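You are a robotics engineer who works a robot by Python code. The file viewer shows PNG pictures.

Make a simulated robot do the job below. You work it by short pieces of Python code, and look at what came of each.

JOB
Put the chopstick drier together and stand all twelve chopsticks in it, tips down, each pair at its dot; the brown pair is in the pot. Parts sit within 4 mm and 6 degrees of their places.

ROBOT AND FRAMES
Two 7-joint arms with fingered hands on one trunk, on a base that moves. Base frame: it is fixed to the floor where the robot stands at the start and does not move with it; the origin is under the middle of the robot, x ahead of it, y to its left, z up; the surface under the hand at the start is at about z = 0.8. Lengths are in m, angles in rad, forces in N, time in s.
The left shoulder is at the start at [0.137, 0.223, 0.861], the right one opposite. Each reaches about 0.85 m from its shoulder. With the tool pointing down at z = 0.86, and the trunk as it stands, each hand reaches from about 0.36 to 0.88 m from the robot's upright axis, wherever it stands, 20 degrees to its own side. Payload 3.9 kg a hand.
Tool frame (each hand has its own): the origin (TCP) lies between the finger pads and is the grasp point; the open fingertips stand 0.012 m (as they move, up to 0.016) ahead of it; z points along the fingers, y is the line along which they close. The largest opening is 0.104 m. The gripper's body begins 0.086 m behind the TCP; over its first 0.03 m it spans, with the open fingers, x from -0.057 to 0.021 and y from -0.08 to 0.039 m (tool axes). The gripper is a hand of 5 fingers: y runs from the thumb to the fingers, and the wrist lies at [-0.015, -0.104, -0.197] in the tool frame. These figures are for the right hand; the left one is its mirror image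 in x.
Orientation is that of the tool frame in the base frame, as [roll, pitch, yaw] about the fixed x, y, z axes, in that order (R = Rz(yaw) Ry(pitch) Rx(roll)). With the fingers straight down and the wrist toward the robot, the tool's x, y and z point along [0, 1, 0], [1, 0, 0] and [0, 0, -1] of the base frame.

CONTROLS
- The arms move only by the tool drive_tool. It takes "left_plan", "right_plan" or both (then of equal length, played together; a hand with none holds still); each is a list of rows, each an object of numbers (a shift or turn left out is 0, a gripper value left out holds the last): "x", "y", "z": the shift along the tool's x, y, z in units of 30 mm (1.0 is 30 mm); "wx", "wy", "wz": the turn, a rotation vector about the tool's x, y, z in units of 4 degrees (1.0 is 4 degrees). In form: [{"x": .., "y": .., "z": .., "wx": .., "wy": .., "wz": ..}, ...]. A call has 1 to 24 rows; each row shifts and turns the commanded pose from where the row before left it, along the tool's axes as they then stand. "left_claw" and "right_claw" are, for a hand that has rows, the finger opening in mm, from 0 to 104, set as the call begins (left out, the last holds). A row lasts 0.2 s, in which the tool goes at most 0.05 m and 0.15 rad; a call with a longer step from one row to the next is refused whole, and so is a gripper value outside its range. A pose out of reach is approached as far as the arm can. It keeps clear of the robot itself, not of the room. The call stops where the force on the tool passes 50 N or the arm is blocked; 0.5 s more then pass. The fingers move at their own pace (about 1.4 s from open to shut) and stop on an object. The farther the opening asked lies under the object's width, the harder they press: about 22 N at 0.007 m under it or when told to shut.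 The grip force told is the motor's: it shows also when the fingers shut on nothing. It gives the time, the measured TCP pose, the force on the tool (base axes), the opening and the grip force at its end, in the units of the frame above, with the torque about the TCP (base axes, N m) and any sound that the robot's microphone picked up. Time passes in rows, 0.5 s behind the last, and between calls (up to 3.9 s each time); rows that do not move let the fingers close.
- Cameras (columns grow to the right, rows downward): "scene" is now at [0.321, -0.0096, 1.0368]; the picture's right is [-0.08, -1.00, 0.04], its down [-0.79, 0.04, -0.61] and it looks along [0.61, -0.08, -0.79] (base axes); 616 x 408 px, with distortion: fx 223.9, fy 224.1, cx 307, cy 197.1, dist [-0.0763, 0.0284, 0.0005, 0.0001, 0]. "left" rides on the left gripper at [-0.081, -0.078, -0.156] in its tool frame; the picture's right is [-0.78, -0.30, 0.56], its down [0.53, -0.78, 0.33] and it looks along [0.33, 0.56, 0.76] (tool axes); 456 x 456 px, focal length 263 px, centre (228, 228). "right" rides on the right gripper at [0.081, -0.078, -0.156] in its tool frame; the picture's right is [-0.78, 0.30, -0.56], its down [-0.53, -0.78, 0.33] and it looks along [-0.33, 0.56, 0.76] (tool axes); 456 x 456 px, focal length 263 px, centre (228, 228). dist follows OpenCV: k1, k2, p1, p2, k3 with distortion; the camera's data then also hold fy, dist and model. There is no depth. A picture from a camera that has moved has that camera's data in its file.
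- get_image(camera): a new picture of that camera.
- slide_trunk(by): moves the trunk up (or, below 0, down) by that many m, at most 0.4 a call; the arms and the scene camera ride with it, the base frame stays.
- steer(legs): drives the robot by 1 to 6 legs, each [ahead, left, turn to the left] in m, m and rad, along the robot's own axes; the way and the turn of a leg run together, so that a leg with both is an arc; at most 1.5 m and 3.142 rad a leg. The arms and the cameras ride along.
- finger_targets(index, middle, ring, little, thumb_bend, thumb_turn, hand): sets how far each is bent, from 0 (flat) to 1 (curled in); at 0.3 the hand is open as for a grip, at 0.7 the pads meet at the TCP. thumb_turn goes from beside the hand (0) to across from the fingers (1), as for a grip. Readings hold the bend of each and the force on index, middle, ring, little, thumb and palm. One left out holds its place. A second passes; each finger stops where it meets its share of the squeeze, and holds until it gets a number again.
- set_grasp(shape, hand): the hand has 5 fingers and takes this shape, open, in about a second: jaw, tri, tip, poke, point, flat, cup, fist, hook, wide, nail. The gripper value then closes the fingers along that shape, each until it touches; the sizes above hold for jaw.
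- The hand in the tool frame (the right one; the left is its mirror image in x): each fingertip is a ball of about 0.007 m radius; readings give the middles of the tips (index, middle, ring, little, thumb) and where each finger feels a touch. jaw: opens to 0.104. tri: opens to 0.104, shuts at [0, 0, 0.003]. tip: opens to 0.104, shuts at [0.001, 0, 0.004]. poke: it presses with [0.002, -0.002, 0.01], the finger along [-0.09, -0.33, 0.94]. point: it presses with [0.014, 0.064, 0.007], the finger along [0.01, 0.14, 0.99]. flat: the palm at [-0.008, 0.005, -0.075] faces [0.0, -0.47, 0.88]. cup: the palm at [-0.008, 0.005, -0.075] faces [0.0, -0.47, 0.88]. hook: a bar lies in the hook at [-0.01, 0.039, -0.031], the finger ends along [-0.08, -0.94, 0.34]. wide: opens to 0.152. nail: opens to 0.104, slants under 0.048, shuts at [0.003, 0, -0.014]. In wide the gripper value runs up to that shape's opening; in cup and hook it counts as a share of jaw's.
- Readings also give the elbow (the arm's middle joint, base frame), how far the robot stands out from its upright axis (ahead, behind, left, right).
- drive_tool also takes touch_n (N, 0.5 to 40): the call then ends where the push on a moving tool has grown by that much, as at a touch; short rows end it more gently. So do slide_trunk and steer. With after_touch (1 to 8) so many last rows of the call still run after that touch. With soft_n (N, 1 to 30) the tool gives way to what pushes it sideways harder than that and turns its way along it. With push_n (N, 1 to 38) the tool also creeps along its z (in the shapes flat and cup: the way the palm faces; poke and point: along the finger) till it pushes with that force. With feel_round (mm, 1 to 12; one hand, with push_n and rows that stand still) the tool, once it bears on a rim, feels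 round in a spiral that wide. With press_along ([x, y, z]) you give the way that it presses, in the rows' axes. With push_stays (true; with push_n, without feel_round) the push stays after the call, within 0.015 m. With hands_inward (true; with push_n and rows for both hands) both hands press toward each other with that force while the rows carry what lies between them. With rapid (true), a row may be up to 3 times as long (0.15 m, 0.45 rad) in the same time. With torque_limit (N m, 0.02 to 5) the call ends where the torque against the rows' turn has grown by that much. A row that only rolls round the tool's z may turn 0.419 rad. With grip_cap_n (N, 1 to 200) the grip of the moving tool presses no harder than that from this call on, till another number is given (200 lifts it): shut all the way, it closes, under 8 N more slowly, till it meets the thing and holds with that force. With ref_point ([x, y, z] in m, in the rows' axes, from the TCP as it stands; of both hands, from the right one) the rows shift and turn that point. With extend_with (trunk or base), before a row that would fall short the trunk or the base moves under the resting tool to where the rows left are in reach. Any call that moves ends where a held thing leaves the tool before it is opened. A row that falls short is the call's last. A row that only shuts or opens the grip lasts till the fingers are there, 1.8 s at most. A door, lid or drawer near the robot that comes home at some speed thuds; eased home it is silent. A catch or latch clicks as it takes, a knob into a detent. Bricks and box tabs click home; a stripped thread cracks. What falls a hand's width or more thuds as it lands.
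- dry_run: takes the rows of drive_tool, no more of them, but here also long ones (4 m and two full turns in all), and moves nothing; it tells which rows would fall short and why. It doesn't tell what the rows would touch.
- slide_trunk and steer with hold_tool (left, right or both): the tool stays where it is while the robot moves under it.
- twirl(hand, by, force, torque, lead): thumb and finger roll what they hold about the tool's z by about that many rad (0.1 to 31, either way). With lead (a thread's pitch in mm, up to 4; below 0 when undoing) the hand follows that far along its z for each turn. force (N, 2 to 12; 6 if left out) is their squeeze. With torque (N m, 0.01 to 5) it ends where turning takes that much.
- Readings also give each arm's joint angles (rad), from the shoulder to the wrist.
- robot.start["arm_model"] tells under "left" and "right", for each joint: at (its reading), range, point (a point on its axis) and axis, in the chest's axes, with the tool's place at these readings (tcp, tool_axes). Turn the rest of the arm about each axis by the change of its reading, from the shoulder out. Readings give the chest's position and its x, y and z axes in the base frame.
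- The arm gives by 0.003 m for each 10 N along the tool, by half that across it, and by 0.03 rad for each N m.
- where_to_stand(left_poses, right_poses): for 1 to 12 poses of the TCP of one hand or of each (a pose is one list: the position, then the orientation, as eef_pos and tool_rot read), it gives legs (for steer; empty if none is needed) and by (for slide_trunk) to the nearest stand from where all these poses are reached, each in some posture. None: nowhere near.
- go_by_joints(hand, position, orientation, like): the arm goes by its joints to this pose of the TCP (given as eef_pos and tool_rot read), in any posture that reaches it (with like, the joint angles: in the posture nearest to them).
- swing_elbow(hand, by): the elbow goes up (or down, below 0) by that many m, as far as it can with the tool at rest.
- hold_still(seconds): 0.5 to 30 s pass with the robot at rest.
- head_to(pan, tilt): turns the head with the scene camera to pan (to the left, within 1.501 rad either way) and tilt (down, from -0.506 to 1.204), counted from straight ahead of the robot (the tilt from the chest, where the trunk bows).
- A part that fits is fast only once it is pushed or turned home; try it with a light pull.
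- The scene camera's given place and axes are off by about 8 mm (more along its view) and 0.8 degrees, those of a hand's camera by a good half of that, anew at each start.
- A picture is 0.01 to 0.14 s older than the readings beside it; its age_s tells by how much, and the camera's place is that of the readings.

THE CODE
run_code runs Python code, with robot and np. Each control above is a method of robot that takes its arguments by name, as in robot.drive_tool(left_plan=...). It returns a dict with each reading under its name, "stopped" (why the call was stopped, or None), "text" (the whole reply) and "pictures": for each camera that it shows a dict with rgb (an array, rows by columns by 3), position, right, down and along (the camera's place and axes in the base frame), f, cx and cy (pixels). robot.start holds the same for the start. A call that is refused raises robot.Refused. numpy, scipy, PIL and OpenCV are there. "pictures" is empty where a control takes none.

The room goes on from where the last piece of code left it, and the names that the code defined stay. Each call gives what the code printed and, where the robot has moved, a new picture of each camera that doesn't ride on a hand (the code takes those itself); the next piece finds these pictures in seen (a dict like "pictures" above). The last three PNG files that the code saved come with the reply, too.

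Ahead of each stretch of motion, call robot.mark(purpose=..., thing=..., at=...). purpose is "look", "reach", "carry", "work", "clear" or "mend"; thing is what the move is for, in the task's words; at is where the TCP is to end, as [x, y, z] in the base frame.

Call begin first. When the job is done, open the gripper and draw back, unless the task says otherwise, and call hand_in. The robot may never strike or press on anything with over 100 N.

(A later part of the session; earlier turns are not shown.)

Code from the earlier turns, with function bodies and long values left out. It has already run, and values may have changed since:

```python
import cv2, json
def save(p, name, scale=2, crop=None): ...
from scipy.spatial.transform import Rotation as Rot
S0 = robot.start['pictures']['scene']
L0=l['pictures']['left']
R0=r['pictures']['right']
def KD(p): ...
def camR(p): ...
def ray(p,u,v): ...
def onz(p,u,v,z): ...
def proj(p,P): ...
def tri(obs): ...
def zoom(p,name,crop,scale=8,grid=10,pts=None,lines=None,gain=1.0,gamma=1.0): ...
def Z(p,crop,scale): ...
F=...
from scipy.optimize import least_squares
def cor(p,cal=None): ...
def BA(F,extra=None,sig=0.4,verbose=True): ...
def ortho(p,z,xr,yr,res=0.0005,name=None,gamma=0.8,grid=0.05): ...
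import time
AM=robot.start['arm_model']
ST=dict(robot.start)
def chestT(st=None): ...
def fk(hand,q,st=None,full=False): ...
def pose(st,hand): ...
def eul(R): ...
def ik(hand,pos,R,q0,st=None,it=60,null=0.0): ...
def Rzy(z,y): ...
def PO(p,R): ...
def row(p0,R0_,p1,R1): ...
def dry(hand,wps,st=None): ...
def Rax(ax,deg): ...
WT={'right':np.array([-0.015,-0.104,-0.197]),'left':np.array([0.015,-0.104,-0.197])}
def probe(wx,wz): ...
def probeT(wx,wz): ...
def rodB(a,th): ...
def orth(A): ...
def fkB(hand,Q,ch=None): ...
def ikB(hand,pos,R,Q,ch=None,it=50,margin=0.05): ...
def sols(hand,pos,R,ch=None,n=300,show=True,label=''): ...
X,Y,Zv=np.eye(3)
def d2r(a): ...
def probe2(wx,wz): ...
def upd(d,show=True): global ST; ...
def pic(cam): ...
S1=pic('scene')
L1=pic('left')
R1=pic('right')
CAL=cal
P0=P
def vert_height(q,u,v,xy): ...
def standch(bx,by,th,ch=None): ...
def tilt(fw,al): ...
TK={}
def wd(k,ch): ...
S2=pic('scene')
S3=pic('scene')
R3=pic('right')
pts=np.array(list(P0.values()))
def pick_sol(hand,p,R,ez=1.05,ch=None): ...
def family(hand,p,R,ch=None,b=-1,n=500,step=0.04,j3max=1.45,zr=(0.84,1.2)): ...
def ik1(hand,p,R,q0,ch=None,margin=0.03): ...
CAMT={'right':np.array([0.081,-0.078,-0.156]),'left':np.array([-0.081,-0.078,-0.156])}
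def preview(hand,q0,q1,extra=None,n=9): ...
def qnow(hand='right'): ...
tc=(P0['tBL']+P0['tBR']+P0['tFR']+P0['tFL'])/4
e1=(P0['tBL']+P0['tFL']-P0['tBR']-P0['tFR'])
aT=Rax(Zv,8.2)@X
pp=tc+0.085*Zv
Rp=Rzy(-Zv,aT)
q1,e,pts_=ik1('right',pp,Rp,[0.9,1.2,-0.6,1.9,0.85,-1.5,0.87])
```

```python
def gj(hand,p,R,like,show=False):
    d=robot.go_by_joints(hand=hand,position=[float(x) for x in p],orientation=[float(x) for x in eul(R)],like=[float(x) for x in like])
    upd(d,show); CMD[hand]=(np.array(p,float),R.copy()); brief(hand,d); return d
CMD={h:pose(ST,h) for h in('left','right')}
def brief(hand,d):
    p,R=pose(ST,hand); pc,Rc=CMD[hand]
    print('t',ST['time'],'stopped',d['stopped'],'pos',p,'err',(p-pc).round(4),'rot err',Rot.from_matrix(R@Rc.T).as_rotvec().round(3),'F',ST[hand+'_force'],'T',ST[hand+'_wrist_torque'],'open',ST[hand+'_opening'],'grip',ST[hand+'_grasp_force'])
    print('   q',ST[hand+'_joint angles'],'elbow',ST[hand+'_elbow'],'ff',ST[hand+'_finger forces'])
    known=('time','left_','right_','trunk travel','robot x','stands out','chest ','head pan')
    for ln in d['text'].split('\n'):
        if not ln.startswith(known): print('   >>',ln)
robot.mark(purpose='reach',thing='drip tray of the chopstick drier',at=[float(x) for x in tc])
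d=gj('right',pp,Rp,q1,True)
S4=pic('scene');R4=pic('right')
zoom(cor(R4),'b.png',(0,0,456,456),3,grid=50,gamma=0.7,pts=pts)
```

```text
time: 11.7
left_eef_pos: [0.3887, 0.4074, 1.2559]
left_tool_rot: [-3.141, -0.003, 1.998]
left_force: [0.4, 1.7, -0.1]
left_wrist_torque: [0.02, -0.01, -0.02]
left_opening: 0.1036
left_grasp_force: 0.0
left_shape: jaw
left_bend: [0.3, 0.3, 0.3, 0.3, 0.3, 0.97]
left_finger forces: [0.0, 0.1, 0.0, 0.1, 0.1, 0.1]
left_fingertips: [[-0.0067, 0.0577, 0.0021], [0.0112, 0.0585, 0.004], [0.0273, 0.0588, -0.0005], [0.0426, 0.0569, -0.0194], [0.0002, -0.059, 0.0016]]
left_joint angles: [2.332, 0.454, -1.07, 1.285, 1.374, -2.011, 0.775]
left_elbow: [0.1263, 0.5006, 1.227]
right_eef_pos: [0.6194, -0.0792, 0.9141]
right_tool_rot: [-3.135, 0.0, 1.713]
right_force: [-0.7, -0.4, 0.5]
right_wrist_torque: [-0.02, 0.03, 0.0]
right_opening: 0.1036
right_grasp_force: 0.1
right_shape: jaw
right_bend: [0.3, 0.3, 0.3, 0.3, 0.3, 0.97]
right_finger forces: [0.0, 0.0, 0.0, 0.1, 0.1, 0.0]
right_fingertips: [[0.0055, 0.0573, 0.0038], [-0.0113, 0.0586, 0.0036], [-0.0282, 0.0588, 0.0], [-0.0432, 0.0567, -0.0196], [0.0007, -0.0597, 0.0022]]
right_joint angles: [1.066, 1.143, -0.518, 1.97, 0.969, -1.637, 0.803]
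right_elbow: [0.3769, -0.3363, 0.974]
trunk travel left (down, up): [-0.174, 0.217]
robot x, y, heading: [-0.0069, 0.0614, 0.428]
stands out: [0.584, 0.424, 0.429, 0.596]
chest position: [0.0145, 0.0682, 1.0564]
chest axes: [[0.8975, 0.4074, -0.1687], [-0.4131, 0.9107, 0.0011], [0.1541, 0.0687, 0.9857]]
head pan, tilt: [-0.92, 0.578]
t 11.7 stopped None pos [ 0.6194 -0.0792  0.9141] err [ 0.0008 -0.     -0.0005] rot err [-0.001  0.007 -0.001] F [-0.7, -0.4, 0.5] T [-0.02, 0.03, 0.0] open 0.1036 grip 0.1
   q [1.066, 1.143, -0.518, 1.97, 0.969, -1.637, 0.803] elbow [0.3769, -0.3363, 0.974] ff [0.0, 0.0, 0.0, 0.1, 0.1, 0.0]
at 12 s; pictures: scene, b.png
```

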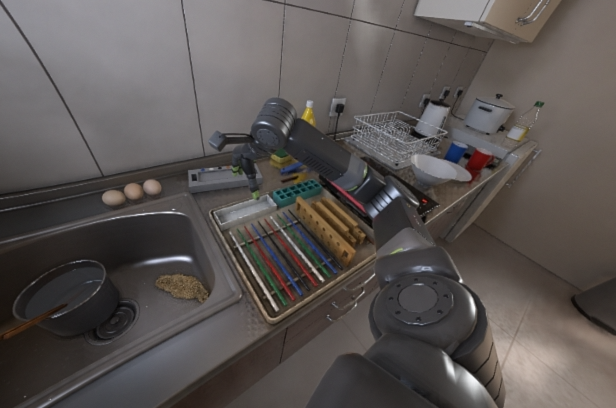

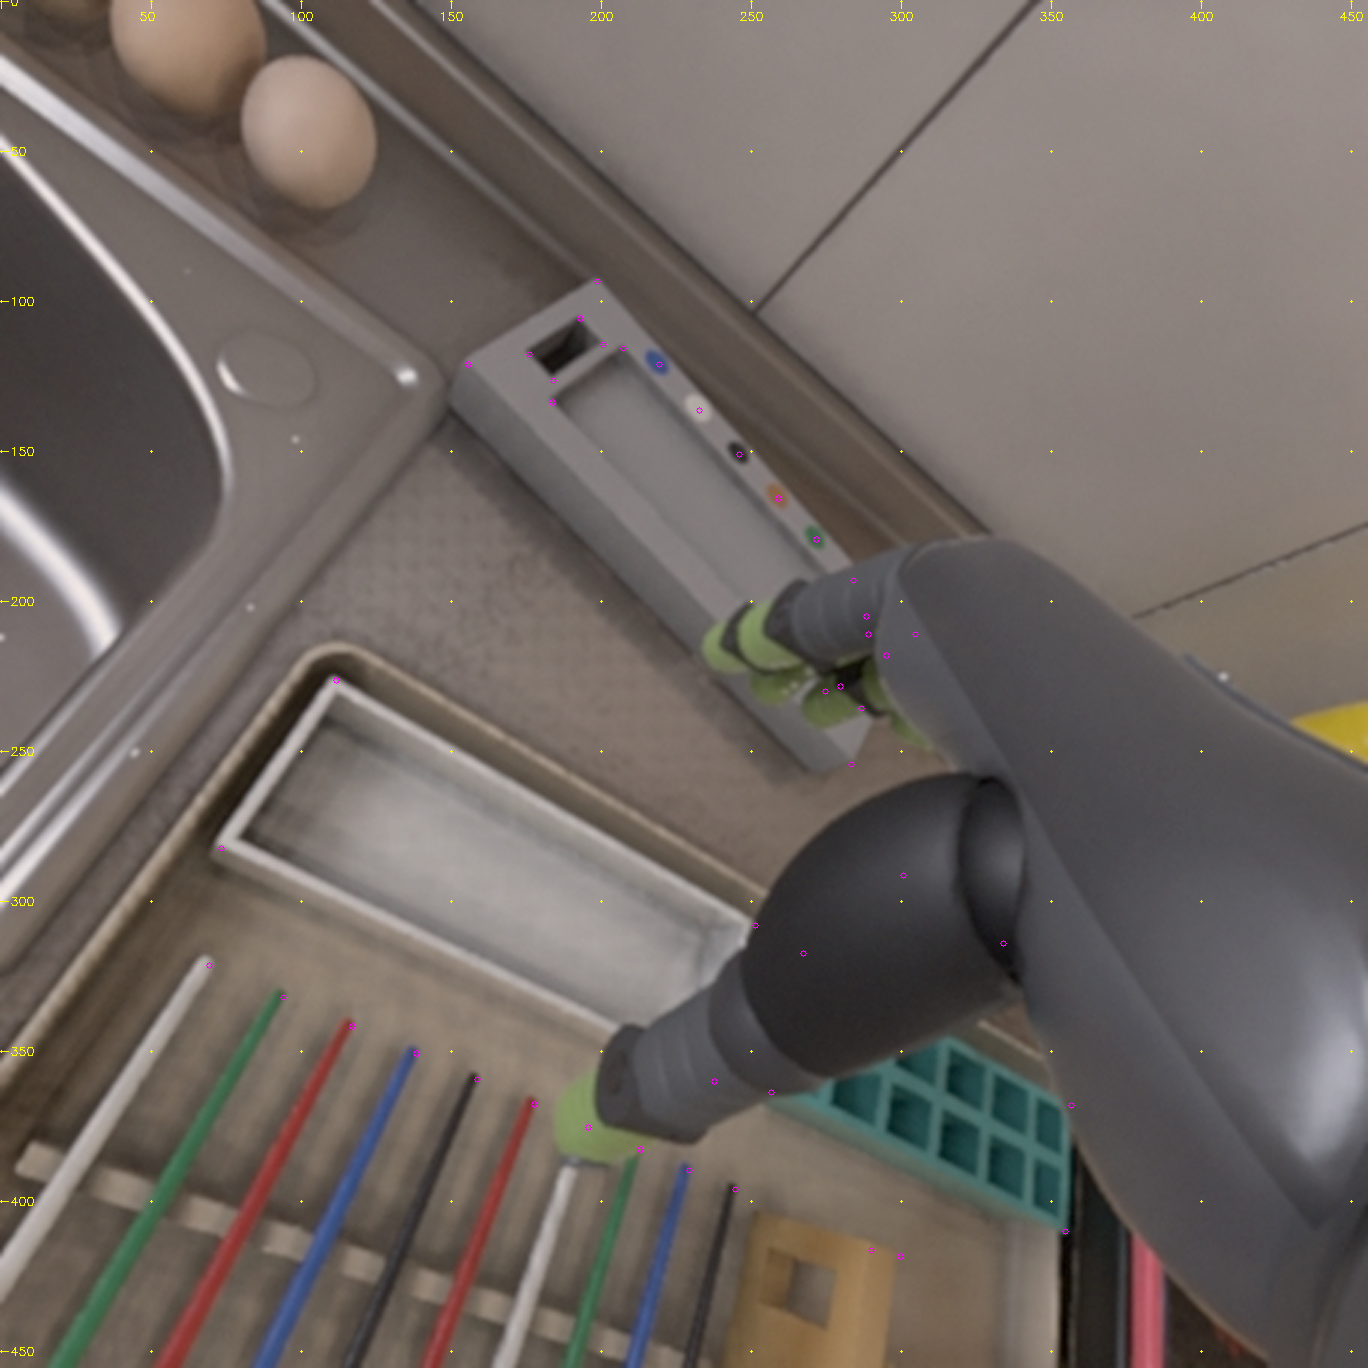

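```python
from scipy.ndimage import map_coordinates
from matplotlib.path import Path
```

```text
Traceback (most recent call last):
  File "code29", line 3, in <module>
    from matplotlib.path import Path
ModuleNotFoundError: No module named 'matplotlib'
at 12 s; pictures: none, as the robot has not moved
```

```python
from scipy.ndimage import map_coordinates
def inpoly(poly,uv):
    c=np.array(poly,np.float32)
    return np.array([cv2.pointPolygonTest(c,(float(a),float(b)),False)>=0 for a,b in uv],bool)
HANDMASK_R=[(230,205),(260,188),(310,175),(345,176),(456,245),(456,456),(405,456),(352,385),(335,335),(270,365),(235,385),(205,395),(180,385),(182,355),(205,337),(245,305),(255,280),(290,255),(245,240),(230,222)]
HANDMASK_L=[(456-u,v) for u,v in HANDMASK_R]
def cor2(p,c,dp=None):
    R=camR(p); pos=np.array(p['position'])+R.T@c[:3]; Rb=R.T@Rot.from_rotvec(c[3:6]).as_matrix()
    if dp is not None:
        pos=pos+dp[:3]; Rb=Rot.from_rotvec(dp[3:]).as_matrix()@Rb
    q=dict(p); q['position']=pos; q['right'],q['down'],q['along']=Rb.T; return q
def cor(p,cal=None): return cor2(p,(cal or CAL)[p['cam']],p.get('dp'))
def frame(x,y,z,yaw,roll=0,pitch=0): return Rot.from_euler('xyz',[roll,pitch,yaw]).as_matrix(),np.array([x,y,z])
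def rect(x0,x1,y0,y1,z):
    c=[(x0,y0,z),(x1,y0,z),(x1,y1,z),(x0,y1,z)]; return [(c[i],c[(i+1)%4]) for i in range(4)]
def occluded(o,Pw,boxes,eps=0.0012):
    occ=np.zeros(len(Pw),bool)
    for (R,t),lo,hi in boxes:
        a=R.T@(o-t); b=(Pw-t)@R; dd=b-a; dd[np.abs(dd)<1e-9]=1e-9
        t1=(np.array(lo)+eps-a)/dd; t2=(np.array(hi)-eps-a)/dd
        tn=np.minimum(t1,t2).max(1); tf=np.maximum(t1,t2).min(1)
        occ|=(tn<tf)&(tn<1)&(tf>0)
    return occ
def measure(p,q,segs,boxes=(),rad=2.5,ming=3.0,step=3.0,masks=None,pol=None):
    im=p.setdefault('f32',p['rgb'].astype(np.float32)); H,W=im.shape[:2]; out=[]
    if masks is None: masks=p.get('masks',{'right':[HANDMASK_R],'left':[HANDMASK_L],'scene':[]}[p['cam']])
    ss=np.arange(-rad-1,rad+1.01,0.25)
    for si,(a,b) in enumerate(segs):
        if min((a-q['position'])@q['along'],(b-q['position'])@q['along'])<0.03: continue
        ua,ub=proj(q,[a,b]); Lp=np.linalg.norm(ub-ua)
        if Lp<4.5 or Lp>1500: continue
        n=int(np.clip(Lp/step,1,25)); m=min(0.5,2.2/Lp); ts=np.linspace(m,1-m,n) if n>1 else np.array([0.5])
        Pw=a+ts[:,None]*(b-a); uv=proj(q,Pw); tg=proj(q,Pw+1e-3*(b-a))-uv; tg/=np.linalg.norm(tg,axis=1)[:,None]; nr=np.stack([-tg[:,1],tg[:,0]],1)
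        ok=(uv[:,0]>4)&(uv[:,0]<W-5)&(uv[:,1]>4)&(uv[:,1]<H-5)&~occluded(q['position'],Pw,boxes)
        for mk in masks: ok&=~inpoly(mk,uv)
        for i in np.where(ok)[0]:
            g=uv[i]+ss[:,None,None]*nr[i]+np.array([-1,0,1])[None,:,None]*tg[i]
            pr=np.stack([map_coordinates(im[...,c],[g[...,1],g[...,0]],order=1) for c in range(3)],-1).mean(1)
            dv=pr[4:]-pr[:-4]; gm=np.linalg.norm(dv,axis=1)/1.732; s2=ss[2:-2]
            gm=np.convolve(gm,[.25,.5,.25],'same')
            pk=[j for j in range(1,len(gm)-1) if gm[j]>=gm[j-1] and gm[j]>gm[j+1] and gm[j]>ming and abs(s2[j])<=rad]
            if pol is not None and pol[si]!=0: pk=[j for j in pk if dv[j].sum()*pol[si]>0]
            if not pk: continue
            j=max(pk,key=lambda j:gm[j]**0.5*np.exp(-0.5*(s2[j]/(0.6*rad))**2))
            lo=max(j-3,0);hi=min(j+4,len(gm)); w=np.maximum(gm[lo:hi]-0.6*gm[j],0); s_=(w@s2[lo:hi])/w.sum()
            out.append((si,ts[i],*(uv[i]+s_*nr[i]),*nr[i],gm[j]))
    return np.array(out).reshape(-1,7)
def edge_res(q,segs,M):
    si=M[:,0].astype(int); Pw=segs[si,0]+M[:,1:2]*(segs[si,1]-segs[si,0])
    return ((proj(q,Pw)-M[:,2:4])*M[:,4:6]).sum(1)
def W_(fr,segs): R,t=fr; return np.array(segs,float)@R.T+t
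def dot_centroid(p,uv,r):
    im=p['rgb'].astype(float); R=int(np.ceil(r))+2; u0,v0=int(round(uv[0])),int(round(uv[1]))
    return im[v0-R:v0+R+1,u0-R:u0+R+1]
# local axes of drier parts: x toward the wall, y to the left, z up
PAR=dict(bx=0.807,by=-0.0615,bz=0.8295,byaw=d2r(-4.9),bL=0.231,bW=0.098,bH=0.028,rL=0.171,rW=0.059,rD=0.010,so=0.0995,sw=0.0145,sl=0.041,
         tx=0.6186,ty=-0.0792,tz=0.8296,tyaw=d2r(8.2),tL=0.168,tW=0.056,tH=0.024,tT=0.0025,
         gx=0.645,gy=-0.259,gz=0.838,gyaw=d2r(8.2),gL=0.161,gW=0.049,gH=0.033)
def m_base(a):
    fr=frame(a['bx'],a['by'],a['bz'],a['byaw']); W,L=a['bW']/2,a['bL']/2
    s=rect(-W,W,-L,L,0)+rect(-a['rW']/2,a['rW']/2,-a['rL']/2,a['rL']/2,0)
    for sg in(1,-1): s+=rect(-a['sl']/2,a['sl']/2,sg*a['so']-a['sw']/2,sg*a['so']+a['sw']/2,0)
    s+=[((-W,-L,-a['bH']),(-W,L,-a['bH'])),((a['rW']/2,-a['rL']/2,-a['rD']),(a['rW']/2,a['rL']/2,-a['rD']))]
    return W_(fr,s),[(fr,(-W,-L,-a['bH']),(-a['rW']/2,L,0))]
def m_tray(a):
    fr=frame(a['tx'],a['ty'],a['tz'],a['tyaw']); W,L=a['tW']/2,a['tL']/2; T=a['tT']
    s=rect(-W,W,-L,L,0)+rect(-W+T,W-T,-L+T,L-T,0)+[((-W,-L,-a['tH']),(-W,L,-a['tH']))]
    return W_(fr,s),[(fr,(-W,-L,-a['tH']),(W,L,0))]
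def m_grid(a):
    fr=frame(a['gx'],a['gy'],a['gz'],a['gyaw']); W,L=a['gW']/2,a['gL']/2
    s=rect(-W,W,-L,L,0)+[((-W,-L,-a['gH']),(-W,L,-a['gH']))]
    return W_(fr,s),[(fr,(-W,-L,-a['gH']),(W,L,0))]
def allsegs(models,a): return np.concatenate([m(a)[0] for m in models])
def gfit(jobs,free,Fp=None,cal_free=True,dp_free=True,rads=(2.5,1.8,1.3),prior=None,sig=0.6,verbose=True,boxes_extra=()):
    """jobs: list of (picture, [models]); free: names in PAR"""
    global CAL
    cams=['scene','left','right']; pics=[p for p,_ in jobs]
    Fp=Fp or {}; keys=list(Fp)
    for k in keys:
        for p,u,v in Fp[k]:
            if not any(p is x for x in pics): pics.append(p)
    pid={id(p):i for i,p in enumerate(pics)}
    PP=np.array([tri([(cor(p),u,v) for p,u,v in Fp[k]])[0] for k in keys]).reshape(-1,3)
    po={}
    for i,k in enumerate(keys):
        for p,u,v in Fp[k]: po.setdefault(pid[id(p)],[[],[]]); po[pid[id(p)]][0].append(i); po[pid[id(p)]][1].append([u,v])
    nf=len(free); nc=18 if cal_free else 0; nd=6*len(pics) if dp_free else 0
    p00={k:PAR[k] for k in free}
    for rad in rads:
        Ms=[]
        for p,models in jobs:
            boxes=sum([m(PAR)[1] for m in models],[])+list(boxes_extra)
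            Ms.append(measure(p,cor(p),allsegs(models,PAR),boxes,rad))
        def unpack(x):
            a=dict(PAR); a.update(zip(free,x[:nf]))
            cal={c:x[nf+6*i:nf+6*i+6] for i,c in enumerate(cams)} if cal_free else CAL
            dps=x[nf+nc:nf+nc+nd].reshape(-1,6) if dp_free else [p.get('dp') for p in pics]
            return a,cal,dps,x[nf+nc+nd:].reshape(-1,3)
        def res(x,split=False):
            a,cal,dps,P=unpack(x); qs=[cor2(p,cal[p['cam']],dp) for p,dp in zip(pics,dps)]; out=[]; cache={}
            for (p,models),M in zip(jobs,Ms):
                if len(M)==0: out.append(np.zeros(0)); continue
                for m in models:
                    if m not in cache: cache[m]=m(a)[0]
                r=edge_res(qs[pid[id(p)]],np.concatenate([cache[m] for m in models]),M)
                out.append(r if split else np.sign(r)*np.sqrt(np.log1p((r/0.5)**2))*0.5/sig)
            if split: return out
            for i,(idx,uv) in po.items():
                r=(proj(qs[i],P[idx])-uv).ravel(); out.append(np.sign(r)*np.sqrt(np.log1p((r/0.5)**2))*0.5/0.3)
            if cal_free:
                out.append(cal['scene']/np.array([.005,.005,.008,.009,.009,.009]))
                for c in['left','right']: out.append(cal[c]/np.array([.003,.003,.004,.005,.005,.005]))
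            if dp_free: out.append((dps/np.array([.001]*3+[.002]*3)).ravel())
            out.append(np.array([(a[k]-p00[k])/(0.2 if('yaw' in k or 'roll' in k or 'pitch' in k) else 0.02) for k in free]))
            if prior: out.append(np.array(prior(a,dict(zip(keys,P)))))
            return np.concatenate(out)
        x0=np.concatenate([[PAR[k] for k in free]]+([CAL[c] for c in cams] if cal_free else [])+([p.get('dp',np.zeros(6)) for p in pics] if dp_free else [])+[PP.ravel()])
        s=least_squares(res,x0,x_scale=0.001,max_nfev=12)
        a,cal,dps,PP=unpack(s.x); PAR.update(a); CAL=cal
        if dp_free:
            for p,dp in zip(pics,dps): p['dp']=dp.copy()
    cov=np.linalg.pinv(s.jac.T@s.jac); sd=np.sqrt(np.diag(cov))
    if verbose:
        print(' '.join('%s=%.4f(%.1f)'%(k,PAR[k],sd[i]*1e3) for i,k in enumerate(free)))
        if cal_free: print(CAL, 'sd right',sd[nf+12:nf+18])
        print('edges n/median|r|',[(len(r),round(float(np.median(np.abs(r))),2) if len(r) else None) for r in res(s.x,True)])
        if dp_free: print('dp',[ (p['dp']*1e3).round(1).tolist() for p in pics])
    return dict(zip(keys,PP))
def show(p,models,name,crop=None,scale=4,gamma=0.7,pts=None,margin=12,maxw=1100):
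    q=cor(p); segs=allsegs(models,PAR)
    if crop is None:
        uv=proj(q,segs.reshape(-1,3)); H,W=p['rgb'].shape[:2]
        crop=(int(max(0,uv[:,0].min()-margin)),int(max(0,uv[:,1].min()-margin)),int(min(W,uv[:,0].max()+margin)),int(min(H,uv[:,1].max()+margin)))
        scale=int(max(2,min(12,maxw//max(crop[2]-crop[0],crop[3]-crop[1]))))
    return zoom(q,name,crop,scale,grid=20,lines=segs,gamma=gamma,pts=pts)
Fs={k:F[k] for k in ['blue','white','black','orange','green','red']+['tip%d'%i for i in range(1,11)]+['end%d'%i for i in range(1,11)]+['p1_hole','p2_hole']}
r4=Z(R4,(0,0),3)
for k,xy in dict(blue=(656,362),white=(697,408),black=(738,452),orange=(777,496),green=(815,537),tip1=(206,959),tip2=(280,991),tip3=(349,1020),tip4=(413,1048),tip5=(474,1075),tip6=(532,1099),tip9=(686,1165),tip10=(733,1185)).items(): Fs[k]=Fs[k]+[r4(*xy)]
def pri(a,P):
    tz=np.array([P['tip%d'%i][2] for i in range(1,11)]); ez=np.array([P['end%d'%i][2] for i in range(1,11)])
    return list((tz-tz.mean())/0.0003)+list((ez-ez.mean())/0.0005)+[(P[k][2]-a['bz']-0.0002)/0.0003 for k in['blue','white','black','orange','green','red']]
t0=time.time()
ms=[m_base,m_tray,m_grid]
P1=gfit([(S0,ms),(S1,ms),(S2,ms),(S3,ms),(L0,ms),(L1,ms),(R0,ms),(R1,ms),(R3,ms),(R4,ms)],list(PAR),Fs,prior=pri)
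print(time.time()-t0)
for k in ['blue','red','tip1','tip10','end1','end10']: print(k,P1[k])
show(R4,ms,'a.png',(60,80,360,420),4); show(L0,[m_base],'b.png')
```

```text
bx=0.8093(2.1) by=-0.0613(1.9) bz=0.8274(2.3) byaw=-0.0794(2.7) bL=0.2327(0.7) bW=0.0969(0.4) bH=0.0294(0.2) rL=0.1722(0.5) rW=0.0590(0.3) rD=0.0076(0.2) so=0.0993(0.3) sw=0.0142(0.2) sl=0.0397(0.5) tx=0.6187(1.7) ty=-0.0768(1.7) tz=0.8279(2.2) tyaw=0.1434(2.6) tL=0.1701(0.5) tW=0.0569(0.2) tH=0.0240(0.2) tT=0.0040(0.1) gx=0.6453(1.9) gy=-0.2569(1.8) gz=0.8361(2.2) gyaw=0.1428(3.0) gL=0.1655(0.7) gW=0.0498(0.3) gH=0.0308(0.3)
{'scene': array([-0.001 ,  0.0035, -0.0092,  0.0065,  0.0082,  0.0013]), 'left': array([ 0.0003,  0.0025,  0.0015, -0.009 , -0.0024,  0.0048]), 'right': array([-0.0012, -0.0027,  0.0033,  0.0007, -0.0009, -0.0006])} sd right [0.0015 0.0016 0.0019 0.0019 0.0019 0.0022]
edges n/median|r| [(405, 0.16), (301, 0.21), (388, 0.12), (304, 0.23), (315, 0.15), (312, 0.12), (440, 0.17), (444, 0.23), (339, 0.29), (344, 0.19)]
dp [[0.0, -0.0, 0.0, 0.5, 0.7, -0.5], [-0.2, 0.1, 0.2, -0.8, 0.3, 0.0], [-0.6, -0.3, 0.1, 1.1, -0.0, -1.0], [0.5, -0.3, 0.0, -1.3, 0.1, 0.3], [-0.2, -0.2, -0.2, 0.6, 0.9, 0.1], [0.0, 0.3, -0.0, 0.6, 0.3, 0.2], [0.0, 0.6, -0.5, -0.3, -0.1, 0.0], [0.1, -0.1, 1.0, -0.4, 0.3, -0.1], [0.7, -0.2, -0.5, 0.2, -1.0, 0.4], [-0.4, 0.2, -0.1, 0.9, 1.0, -0.1]]
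47.147634744644165
blue [0.8542 0.0055 0.8276]
red [ 0.8431 -0.1344  0.8277]
tip1 [ 0.5561 -0.0148  0.819 ]
tip10 [ 0.5817 -0.1936  0.819 ]
end1 [ 0.3192 -0.0498  0.8181]
end10 [ 0.3453 -0.2282  0.8182]
at 12 s; pictures: a.png, b.png
```

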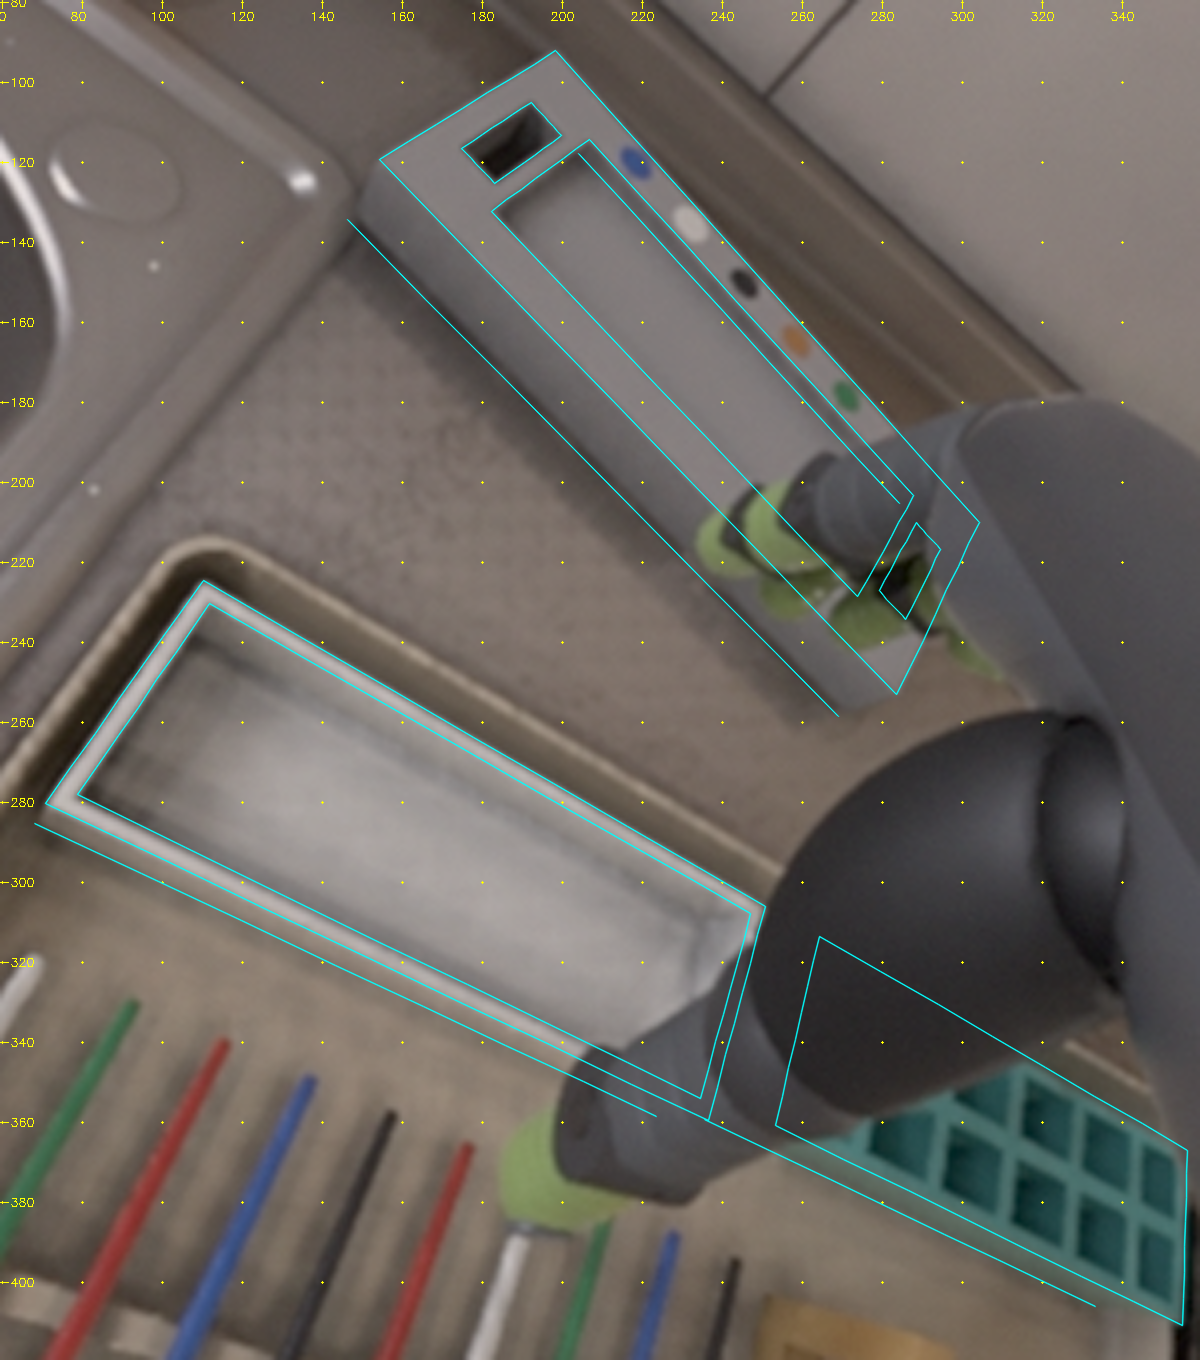

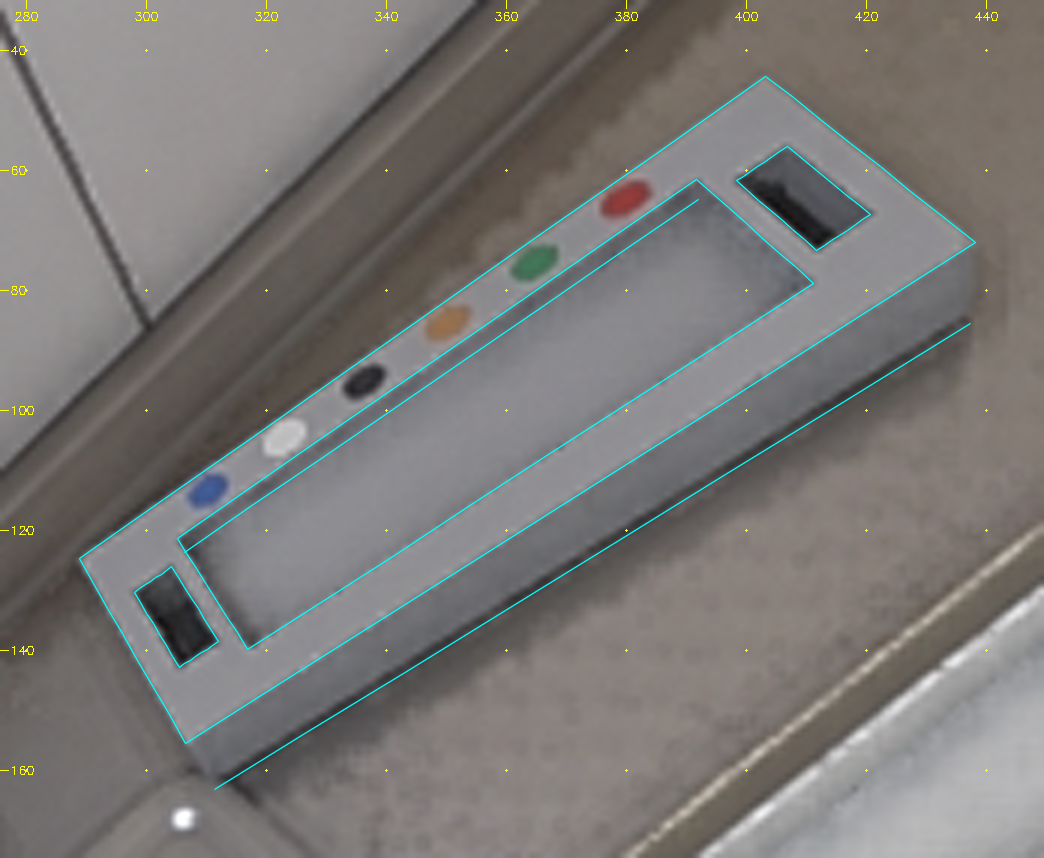

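```python
# rim: intersect the planes of its bright centre line seen from several cameras
def plane_of(p,uv1,uv2):
    q=cor(p); o,d1=ray(q,*uv1); _,d2=ray(q,*uv2); n=np.cross(d1,d2); return o,n/np.linalg.norm(n)
def zp(crop,scale,x,y): return (crop[0]+(x+.5)/scale-.5,crop[1]+(y+.5)/scale-.5)
pl=[plane_of(R4,zp((60,80),4,260,562),zp((60,80),4,760,858)),plane_of(S0,zp((240,55),6,240,396),zp((240,55),6,790,347)),plane_of(L0,zp((280,35),6,560,872),zp((280,35),6,1040,493)),plane_of(L1,zp((300,90),7,600,868),zp((300,90),7,1080,508))]
tcen=np.array([PAR['tx'],PAR['ty'],PAR['tz']])
A=np.array([[n@aT,n@Zv] for o,n in pl]); b=np.array([n@(o-tcen) for o,n in pl]); s_=np.linalg.lstsq(A,b,rcond=None)[0]
print('rim centre: behind tray centre %.4f, below tray top %.4f'%(s_[0],-s_[1]),A@s_-b)
zoom(R4,'a.png',(215,170,345,290),8,gamma=0.7)
```

```text
rim centre: behind tray centre 0.0421, below tray top 0.0046 [-0.     -0.0001  0.0004 -0.0003]
at 12 s; pictures: a.png
```

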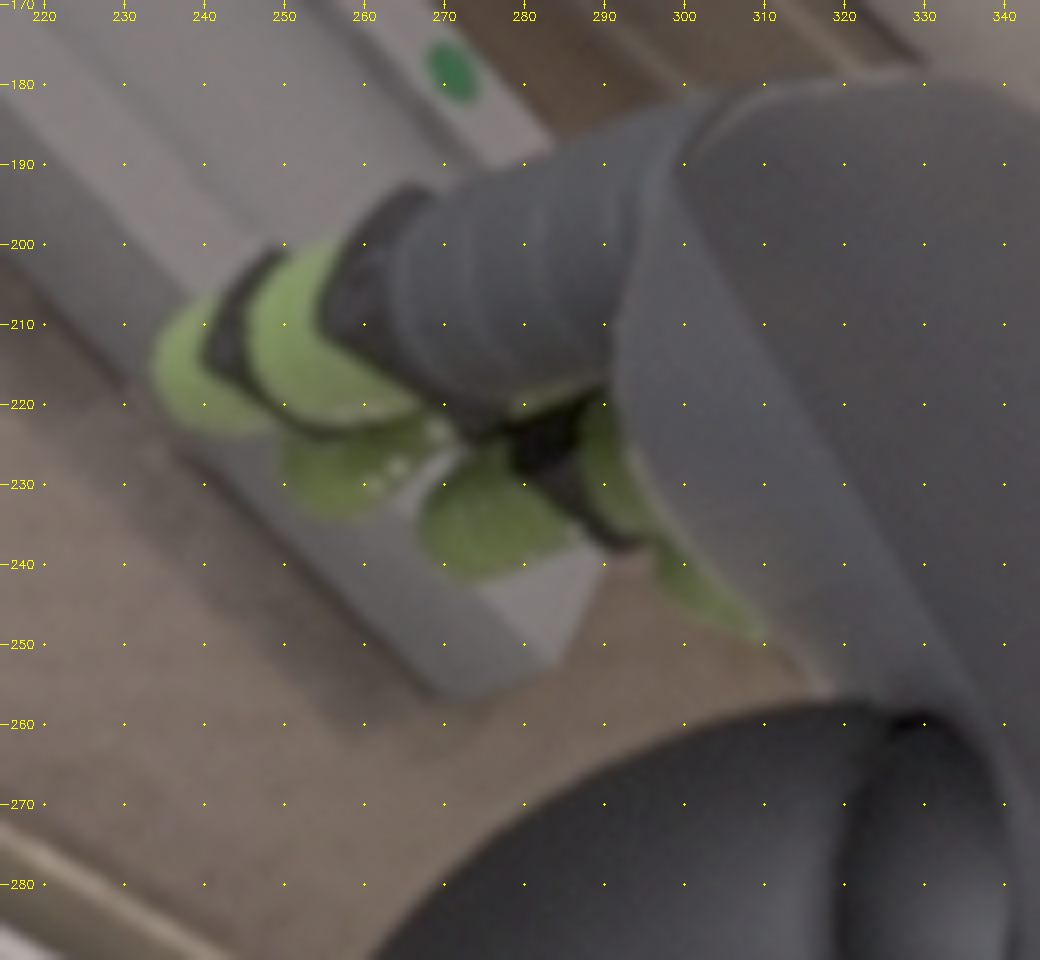

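```python
d=upd(robot.set_grasp(shape='tri',hand='right'),False); brief('right',d); print(ST['right_fingertips'],ST['right_bend'])
R5=pic('right'); save(R5,'a.png',2)
```

```text
t 12.6 stopped None pos [ 0.6192 -0.0792  0.914 ] err [ 0.0006 -0.     -0.0006] rot err [-0.001  0.007 -0.001] F [-0.2, 0.4, 0.5] T [0.02, 0.0, -0.01] open 0.1021 grip 0.1
   q [1.066, 1.143, -0.518, 1.972, 0.969, -1.637, 0.803] elbow [0.3769, -0.3363, 0.974] ff [0.0, 0.0, 0.1, 0.0, 0.0, 0.1]
[[0.0074, 0.0585, 0.003], [-0.0092, 0.0592, 0.0041], [-0.0244, -0.0067, -0.0527], [-0.0369, -0.0092, -0.0569], [-0.0004, -0.0603, 0.0022]] [0.31, 0.3, 0.94, 0.93, 0.3, 0.97]
at 13 s; pictures: scene, a.png
```

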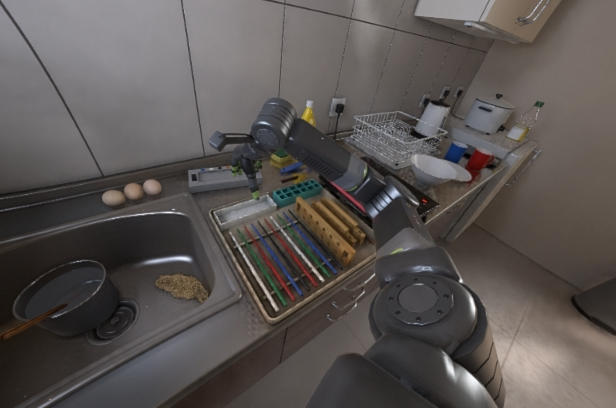

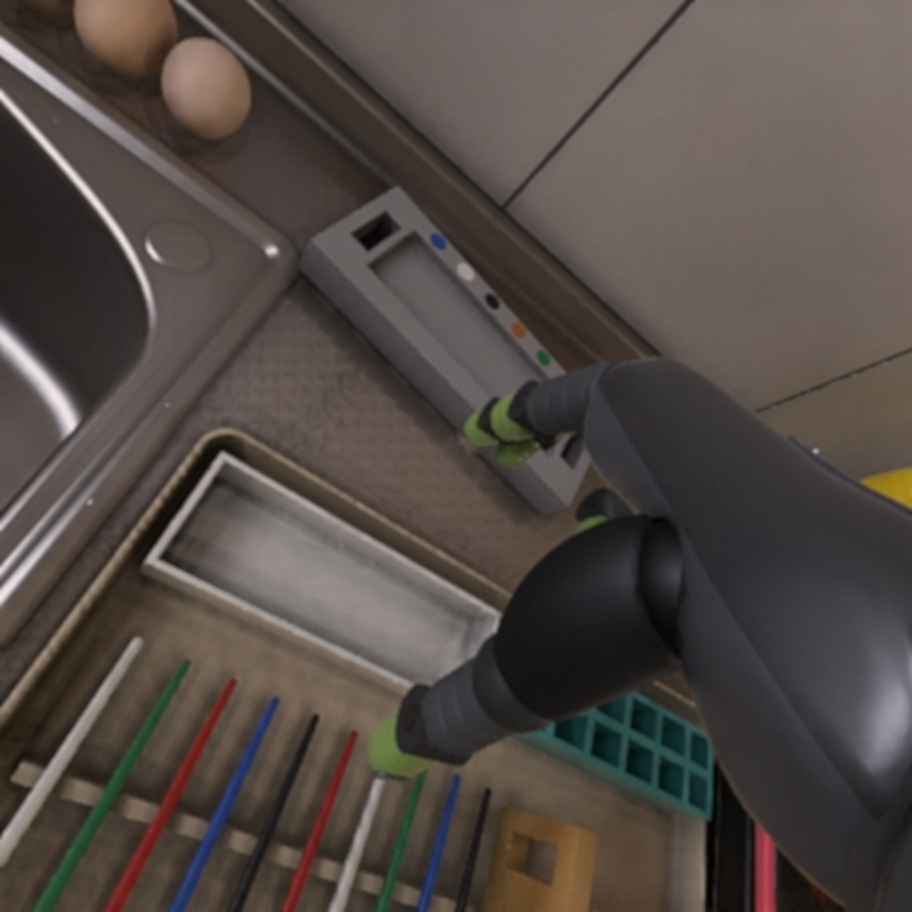

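```python
def path_rows(p0,R0_,wps,v=0.04,w=0.13,n=None,round_=0.3,ease=(True,True)):
    """smooth path through waypoints -> list of poses, one per row"""
    Ps=[np.array(p0,float)]+[np.array(p,float) for p,_ in wps]; Rs=[R0_]+[R for _,R in wps]
    dense=[];cost=[0.0]
    for i in range(len(wps)):
        rv=Rot.from_matrix(Rs[i].T@Rs[i+1]).as_rotvec(); vv=v[i] if np.ndim(v) else v
        c=max(np.linalg.norm(Ps[i+1]-Ps[i])/vv,np.linalg.norm(rv)/w,1e-6); cost.append(cost[-1]+c); dense.append(rv)
    def at(s):
        i=min(np.searchsorted(cost,s,side='right')-1,len(wps)-1); i=max(i,0); f=(s-cost[i])/(cost[i+1]-cost[i])
        return Ps[i]+f*(Ps[i+1]-Ps[i]),Rs[i]@Rot.from_rotvec(f*dense[i]).as_matrix()
    T=cost[-1]; N=n or max(2,int(np.ceil(T+0.9*ease[0]+1.2*ease[1])))
    wt=np.ones(N)
    if N>=4:
        if ease[0]: wt[0]=0.4; wt[1]=0.8
        if ease[1]: wt[-1]=0.25; wt[-2]=min(wt[-2],0.6)
    s=np.cumsum(wt)/wt.sum()*T
    return [at(min(x,T)) for x in s]
def to_rows(p0,R0_,poses):
    rows=[];p,R=np.array(p0,float),R0_
    for p1,R1 in poses: rows.append(row(p,R,p1,R1)); p,R=np.array(p1,float),R1
    return rows
def play(hand,poses,claw=None,test=False,still=0,show=False,**kw):
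    p0,R0_=CMD[hand]; rows=to_rows(p0,R0_,poses)+[dict(x=0.0)]*still
    if test:
        t=robot.dry_run(**{hand+'_plan':rows})['text'].split('\n')[0]; print(len(rows),'rows:',t); return t
    a={hand+'_plan':rows}
    if claw is not None: a[hand+'_claw']=float(claw)
    d=robot.drive_tool(**a,**kw); upd(d,show)
    if poses: CMD[hand]=poses[-1]
    brief(hand,d)
    if d['stopped'] or kw.get('push_n') or kw.get('soft_n'): CMD[hand]=pose(ST,hand)
    return d
def mv(hand,wps,claw=None,v=0.04,w=0.13,n=None,ease=(True,True),**kw):
    return play(hand,path_rows(*CMD[hand],wps,v,w,n,ease=ease),claw,**kw)
def grip(hand,claw,**kw):
    d=play(hand,[],claw,still=1,**kw); print('   tips',ST[hand+'_fingertips']); return d
def mark(purpose,thing,at): robot.mark(purpose=purpose,thing=thing,at=[round(float(x),4) for x in at])
tcen=np.array([PAR['tx'],PAR['ty'],PAR['tz']]); aT=Rax(Zv,np.degrees(PAR['tyaw']))@X; bT=np.cross(Zv,aT)
g=tcen-0.0265*aT-0.002*Zv; Rg=Rzy(-Zv,aT)
mark('reach','drip tray of the chopstick drier',g)
wps=[(g+0.035*Zv,Rg),(g,Rg)]
mv('right',wps,test=True,v=[0.015,0.011])
d=mv('right',wps,claw=22,v=[0.015,0.011]); print(ST['right_fingertips'])
R6=pic('right'); show(R6,[m_tray],'a.png',(60,130,360,380),4)
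```

```text
10 rows: every row is in reach
t 15.1 stopped None pos [ 0.5928 -0.0808  0.8265] err [ 0.0003 -0.0003  0.0006] rot err [-0.001  0.007 -0.001] F [-0.8, 0.3, -0.6] T [0.01, -0.01, 0.02] open 0.0223 grip 0.2
   q [0.775, 1.243, -0.539, 2.091, 0.859, -1.403, 0.953] elbow [0.3399, -0.3654, 0.9667] ff [0.1, 0.0, 0.0, 0.0, 0.0, 0.0]
   >> right joints allow a turn about the tool's z of: [2.094, -3.665]
[[0.0083, 0.0182, 0.0041], [-0.0085, 0.0187, 0.0038], [-0.0255, -0.0083, -0.055], [-0.035, -0.0087, -0.0623], [0.0001, -0.0188, 0.0026]]
at 15 s; pictures: scene, a.png
```

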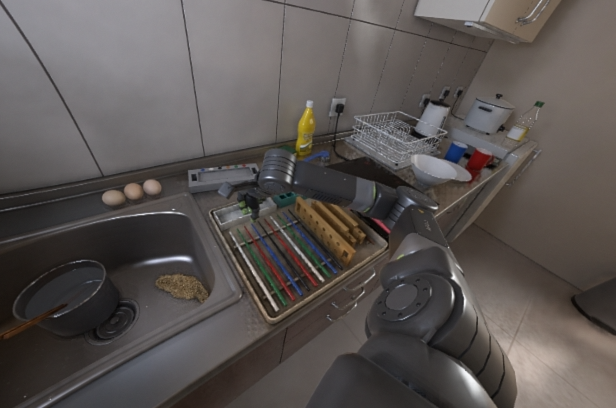

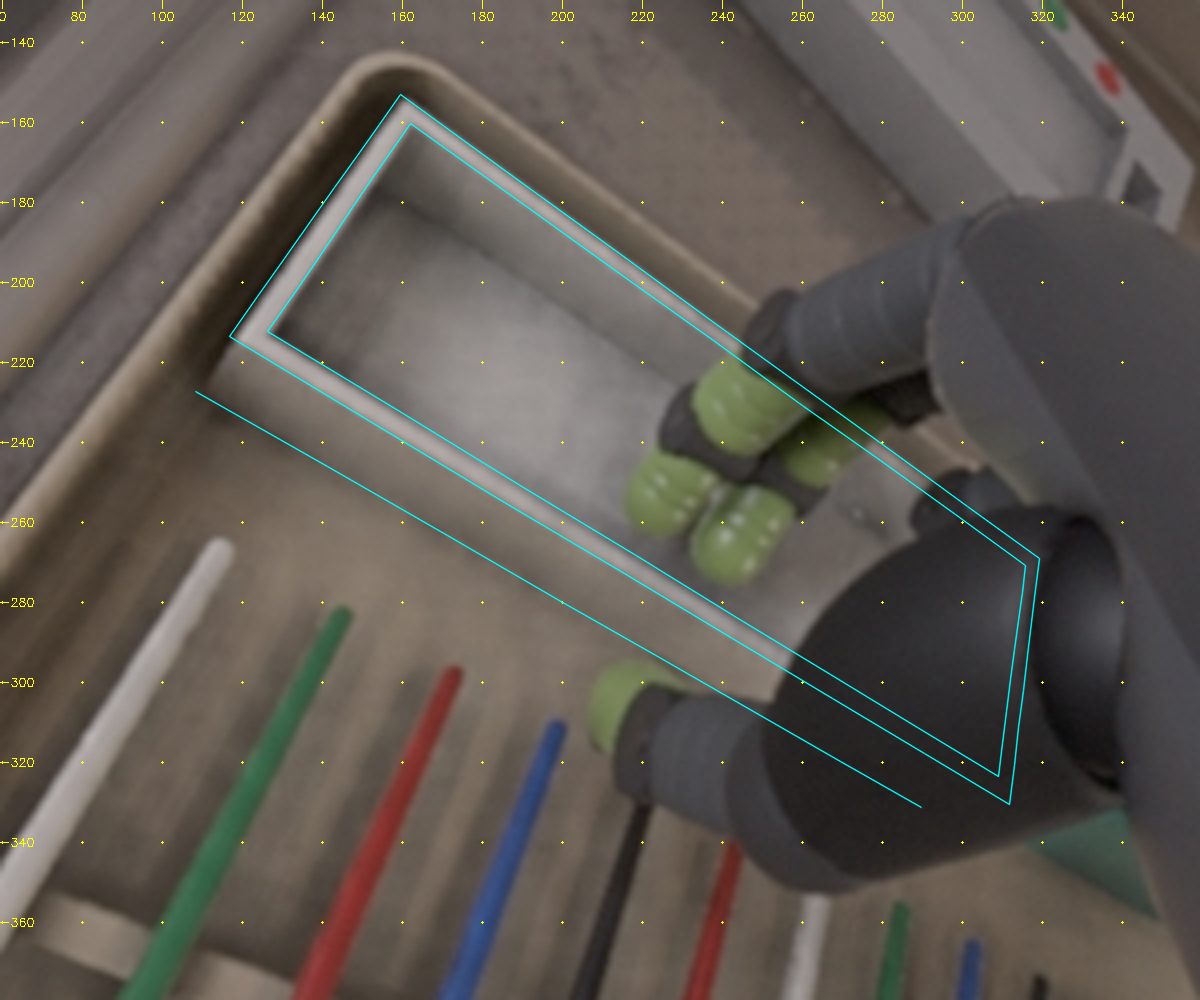

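```python
def m_tips(p,hand='right',r=0.007):
    pos,R=pose(p['st'],hand); q=cor(p); segs=[]
    if 'dp' in p: 
        dp=p['dp']; Rd=Rot.from_rotvec(dp[3:]).as_matrix(); pos=p['position']+dp[:3]+Rd@(pos-p['position']); R=Rd@R
    for t in p['st'][hand+'_fingertips']:
        c=pos+R@np.array(t); d=c-q['position']; d/=np.linalg.norm(d); e1=np.cross(d,Zv); e1/=np.linalg.norm(e1); e2=np.cross(d,e1)
        cs=[c+r*(np.cos(a)*e1+np.sin(a)*e2) for a in np.linspace(0,2*np.pi,17)]
        segs+=[(cs[i],cs[i+1]) for i in range(16)]
    return segs
zoom(cor(R6),'a.png',(195,225,275,335),8,lines=m_tips(R6),gamma=0.7)
d=grip('right',0)
R7=pic('right'); show(R7,[m_tray],'b.png',(90,140,330,350),4)
```

```text
t 16.5 stopped None pos [ 0.5928 -0.0808  0.8266] err [ 0.0003 -0.0003  0.0007] rot err [-0.001  0.007 -0.001] F [0.1, 0.6, 0.2] T [-0.04, -0.04, 0.03] open 0.0 grip 22.0
   q [0.775, 1.243, -0.539, 2.093, 0.859, -1.405, 0.953] elbow [0.3399, -0.3654, 0.9667] ff [6.3, 9.5, 0.1, 0.0, 15.7, 0.0]
   >> right joints allow a turn about the tool's z of: [2.094, -3.665]
   tips [[0.0071, 0.0051, 0.0035], [-0.0071, 0.0049, 0.0044], [-0.0244, -0.007, -0.0581], [-0.0363, -0.0079, -0.0642], [0.0005, -0.0073, 0.0027]]
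at 16 s; pictures: scene, a.png, b.png
```

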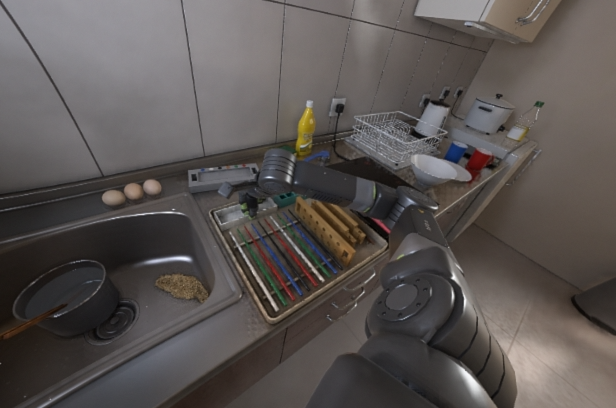

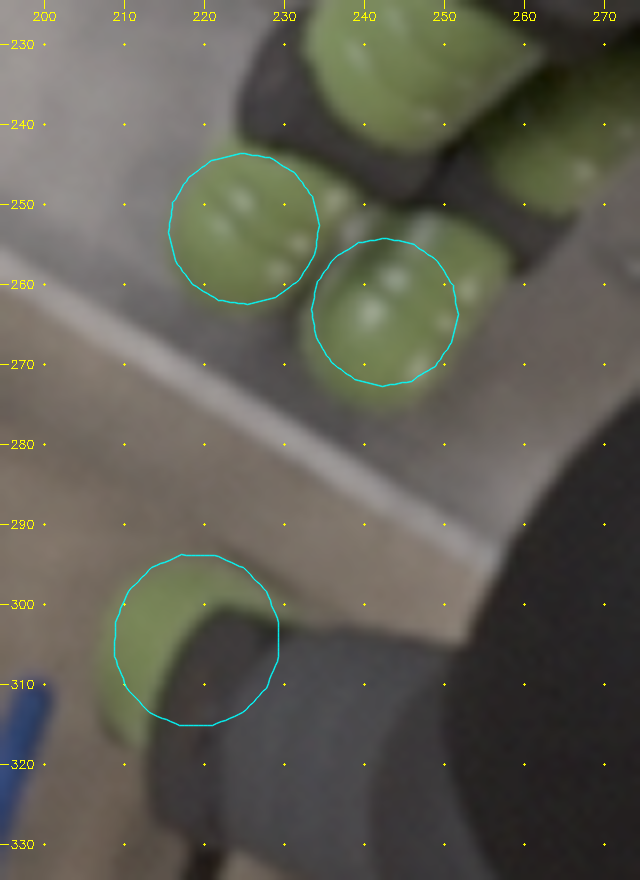

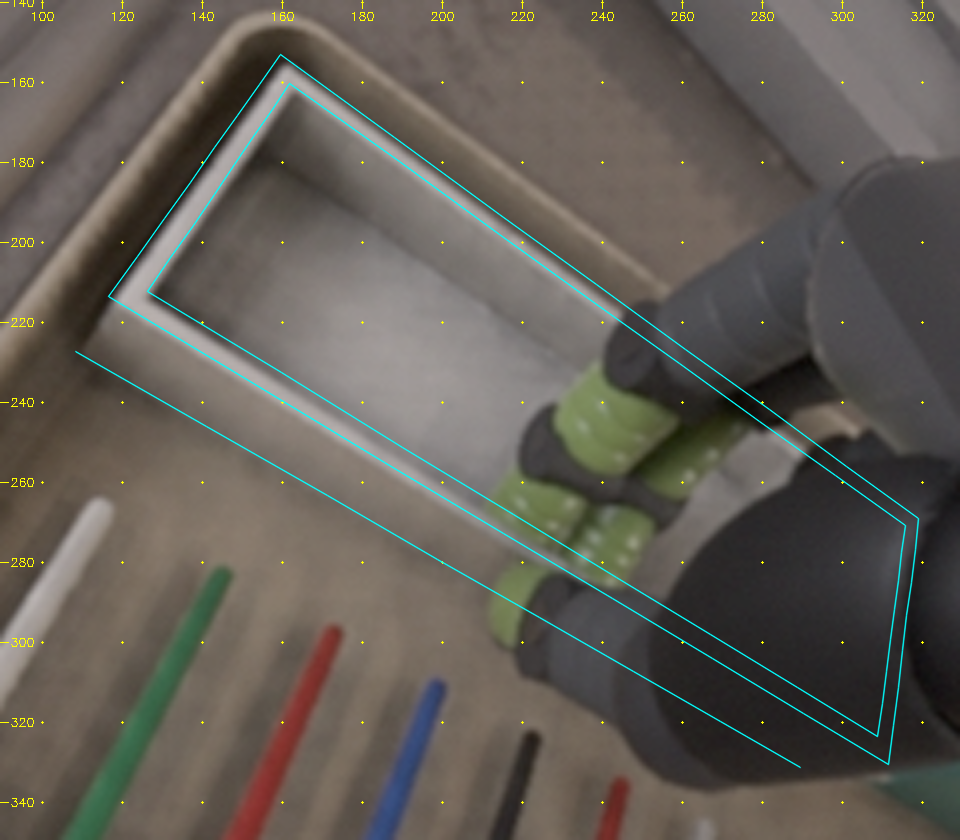

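```python
def basefr():
    R=Rax(Zv,np.degrees(PAR['byaw'])); return np.array([PAR['bx'],PAR['by'],PAR['bz']]),R@X,R@Y
C,vB,lB=basefr(); uB=-lB
h=C-0.0265*vB+0.035*Zv; Rh=Rzy(-Zv,vB)
mark('carry','drip tray of the chopstick drier',C-0.0265*vB+0.014*Zv)
wps=[(g+0.03*Zv,Rg),(g+0.052*Zv+0.025*aT,Rg),(h+0.018*Zv-0.03*vB,Rh),(h,Rh)]
mv('right',wps,test=True,v=[0.015,0.02,0.03,0.02])
d=mv('right',wps,v=[0.015,0.02,0.03,0.02]); print(ST['right_fingertips'])
R8=pic('right'); S8=pic('scene')
T0={k:PAR[k] for k in('tx','ty','tz','tyaw')}
PAR.update(tx=C[0],ty=C[1],tz=C[2]+0.037,tyaw=PAR['byaw'])
show(R8,[m_tray,m_base],'a.png',(70,130,340,370),4)
```

```text
13 rows: every row is in reach
t 19.5 stopped None pos [ 0.7815 -0.0586  0.8632] err [-0.0013  0.0006  0.0008] rot err [-0.001 -0.001 -0.   ] F [0.2, -0.3, -1.1] T [0.01, 0.04, 0.0] open 0.0 grip 21.7
   q [1.297, 0.764, -0.693, 1.237, 0.637, -1.454, 0.674] elbow [0.4379, -0.2225, 0.9606] ff [9.6, 12.6, 0.0, 0.1, 21.8, 0.0]
   >> right joints allow a turn about the tool's z of: [1.222, -1.396]
[[0.008, 0.0061, 0.004], [-0.0071, 0.0043, 0.004], [-0.0253, -0.0032, -0.0663], [-0.0368, -0.0062, -0.0707], [0.0008, -0.0076, 0.0017]]
at 19 s; pictures: scene, a.png
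```

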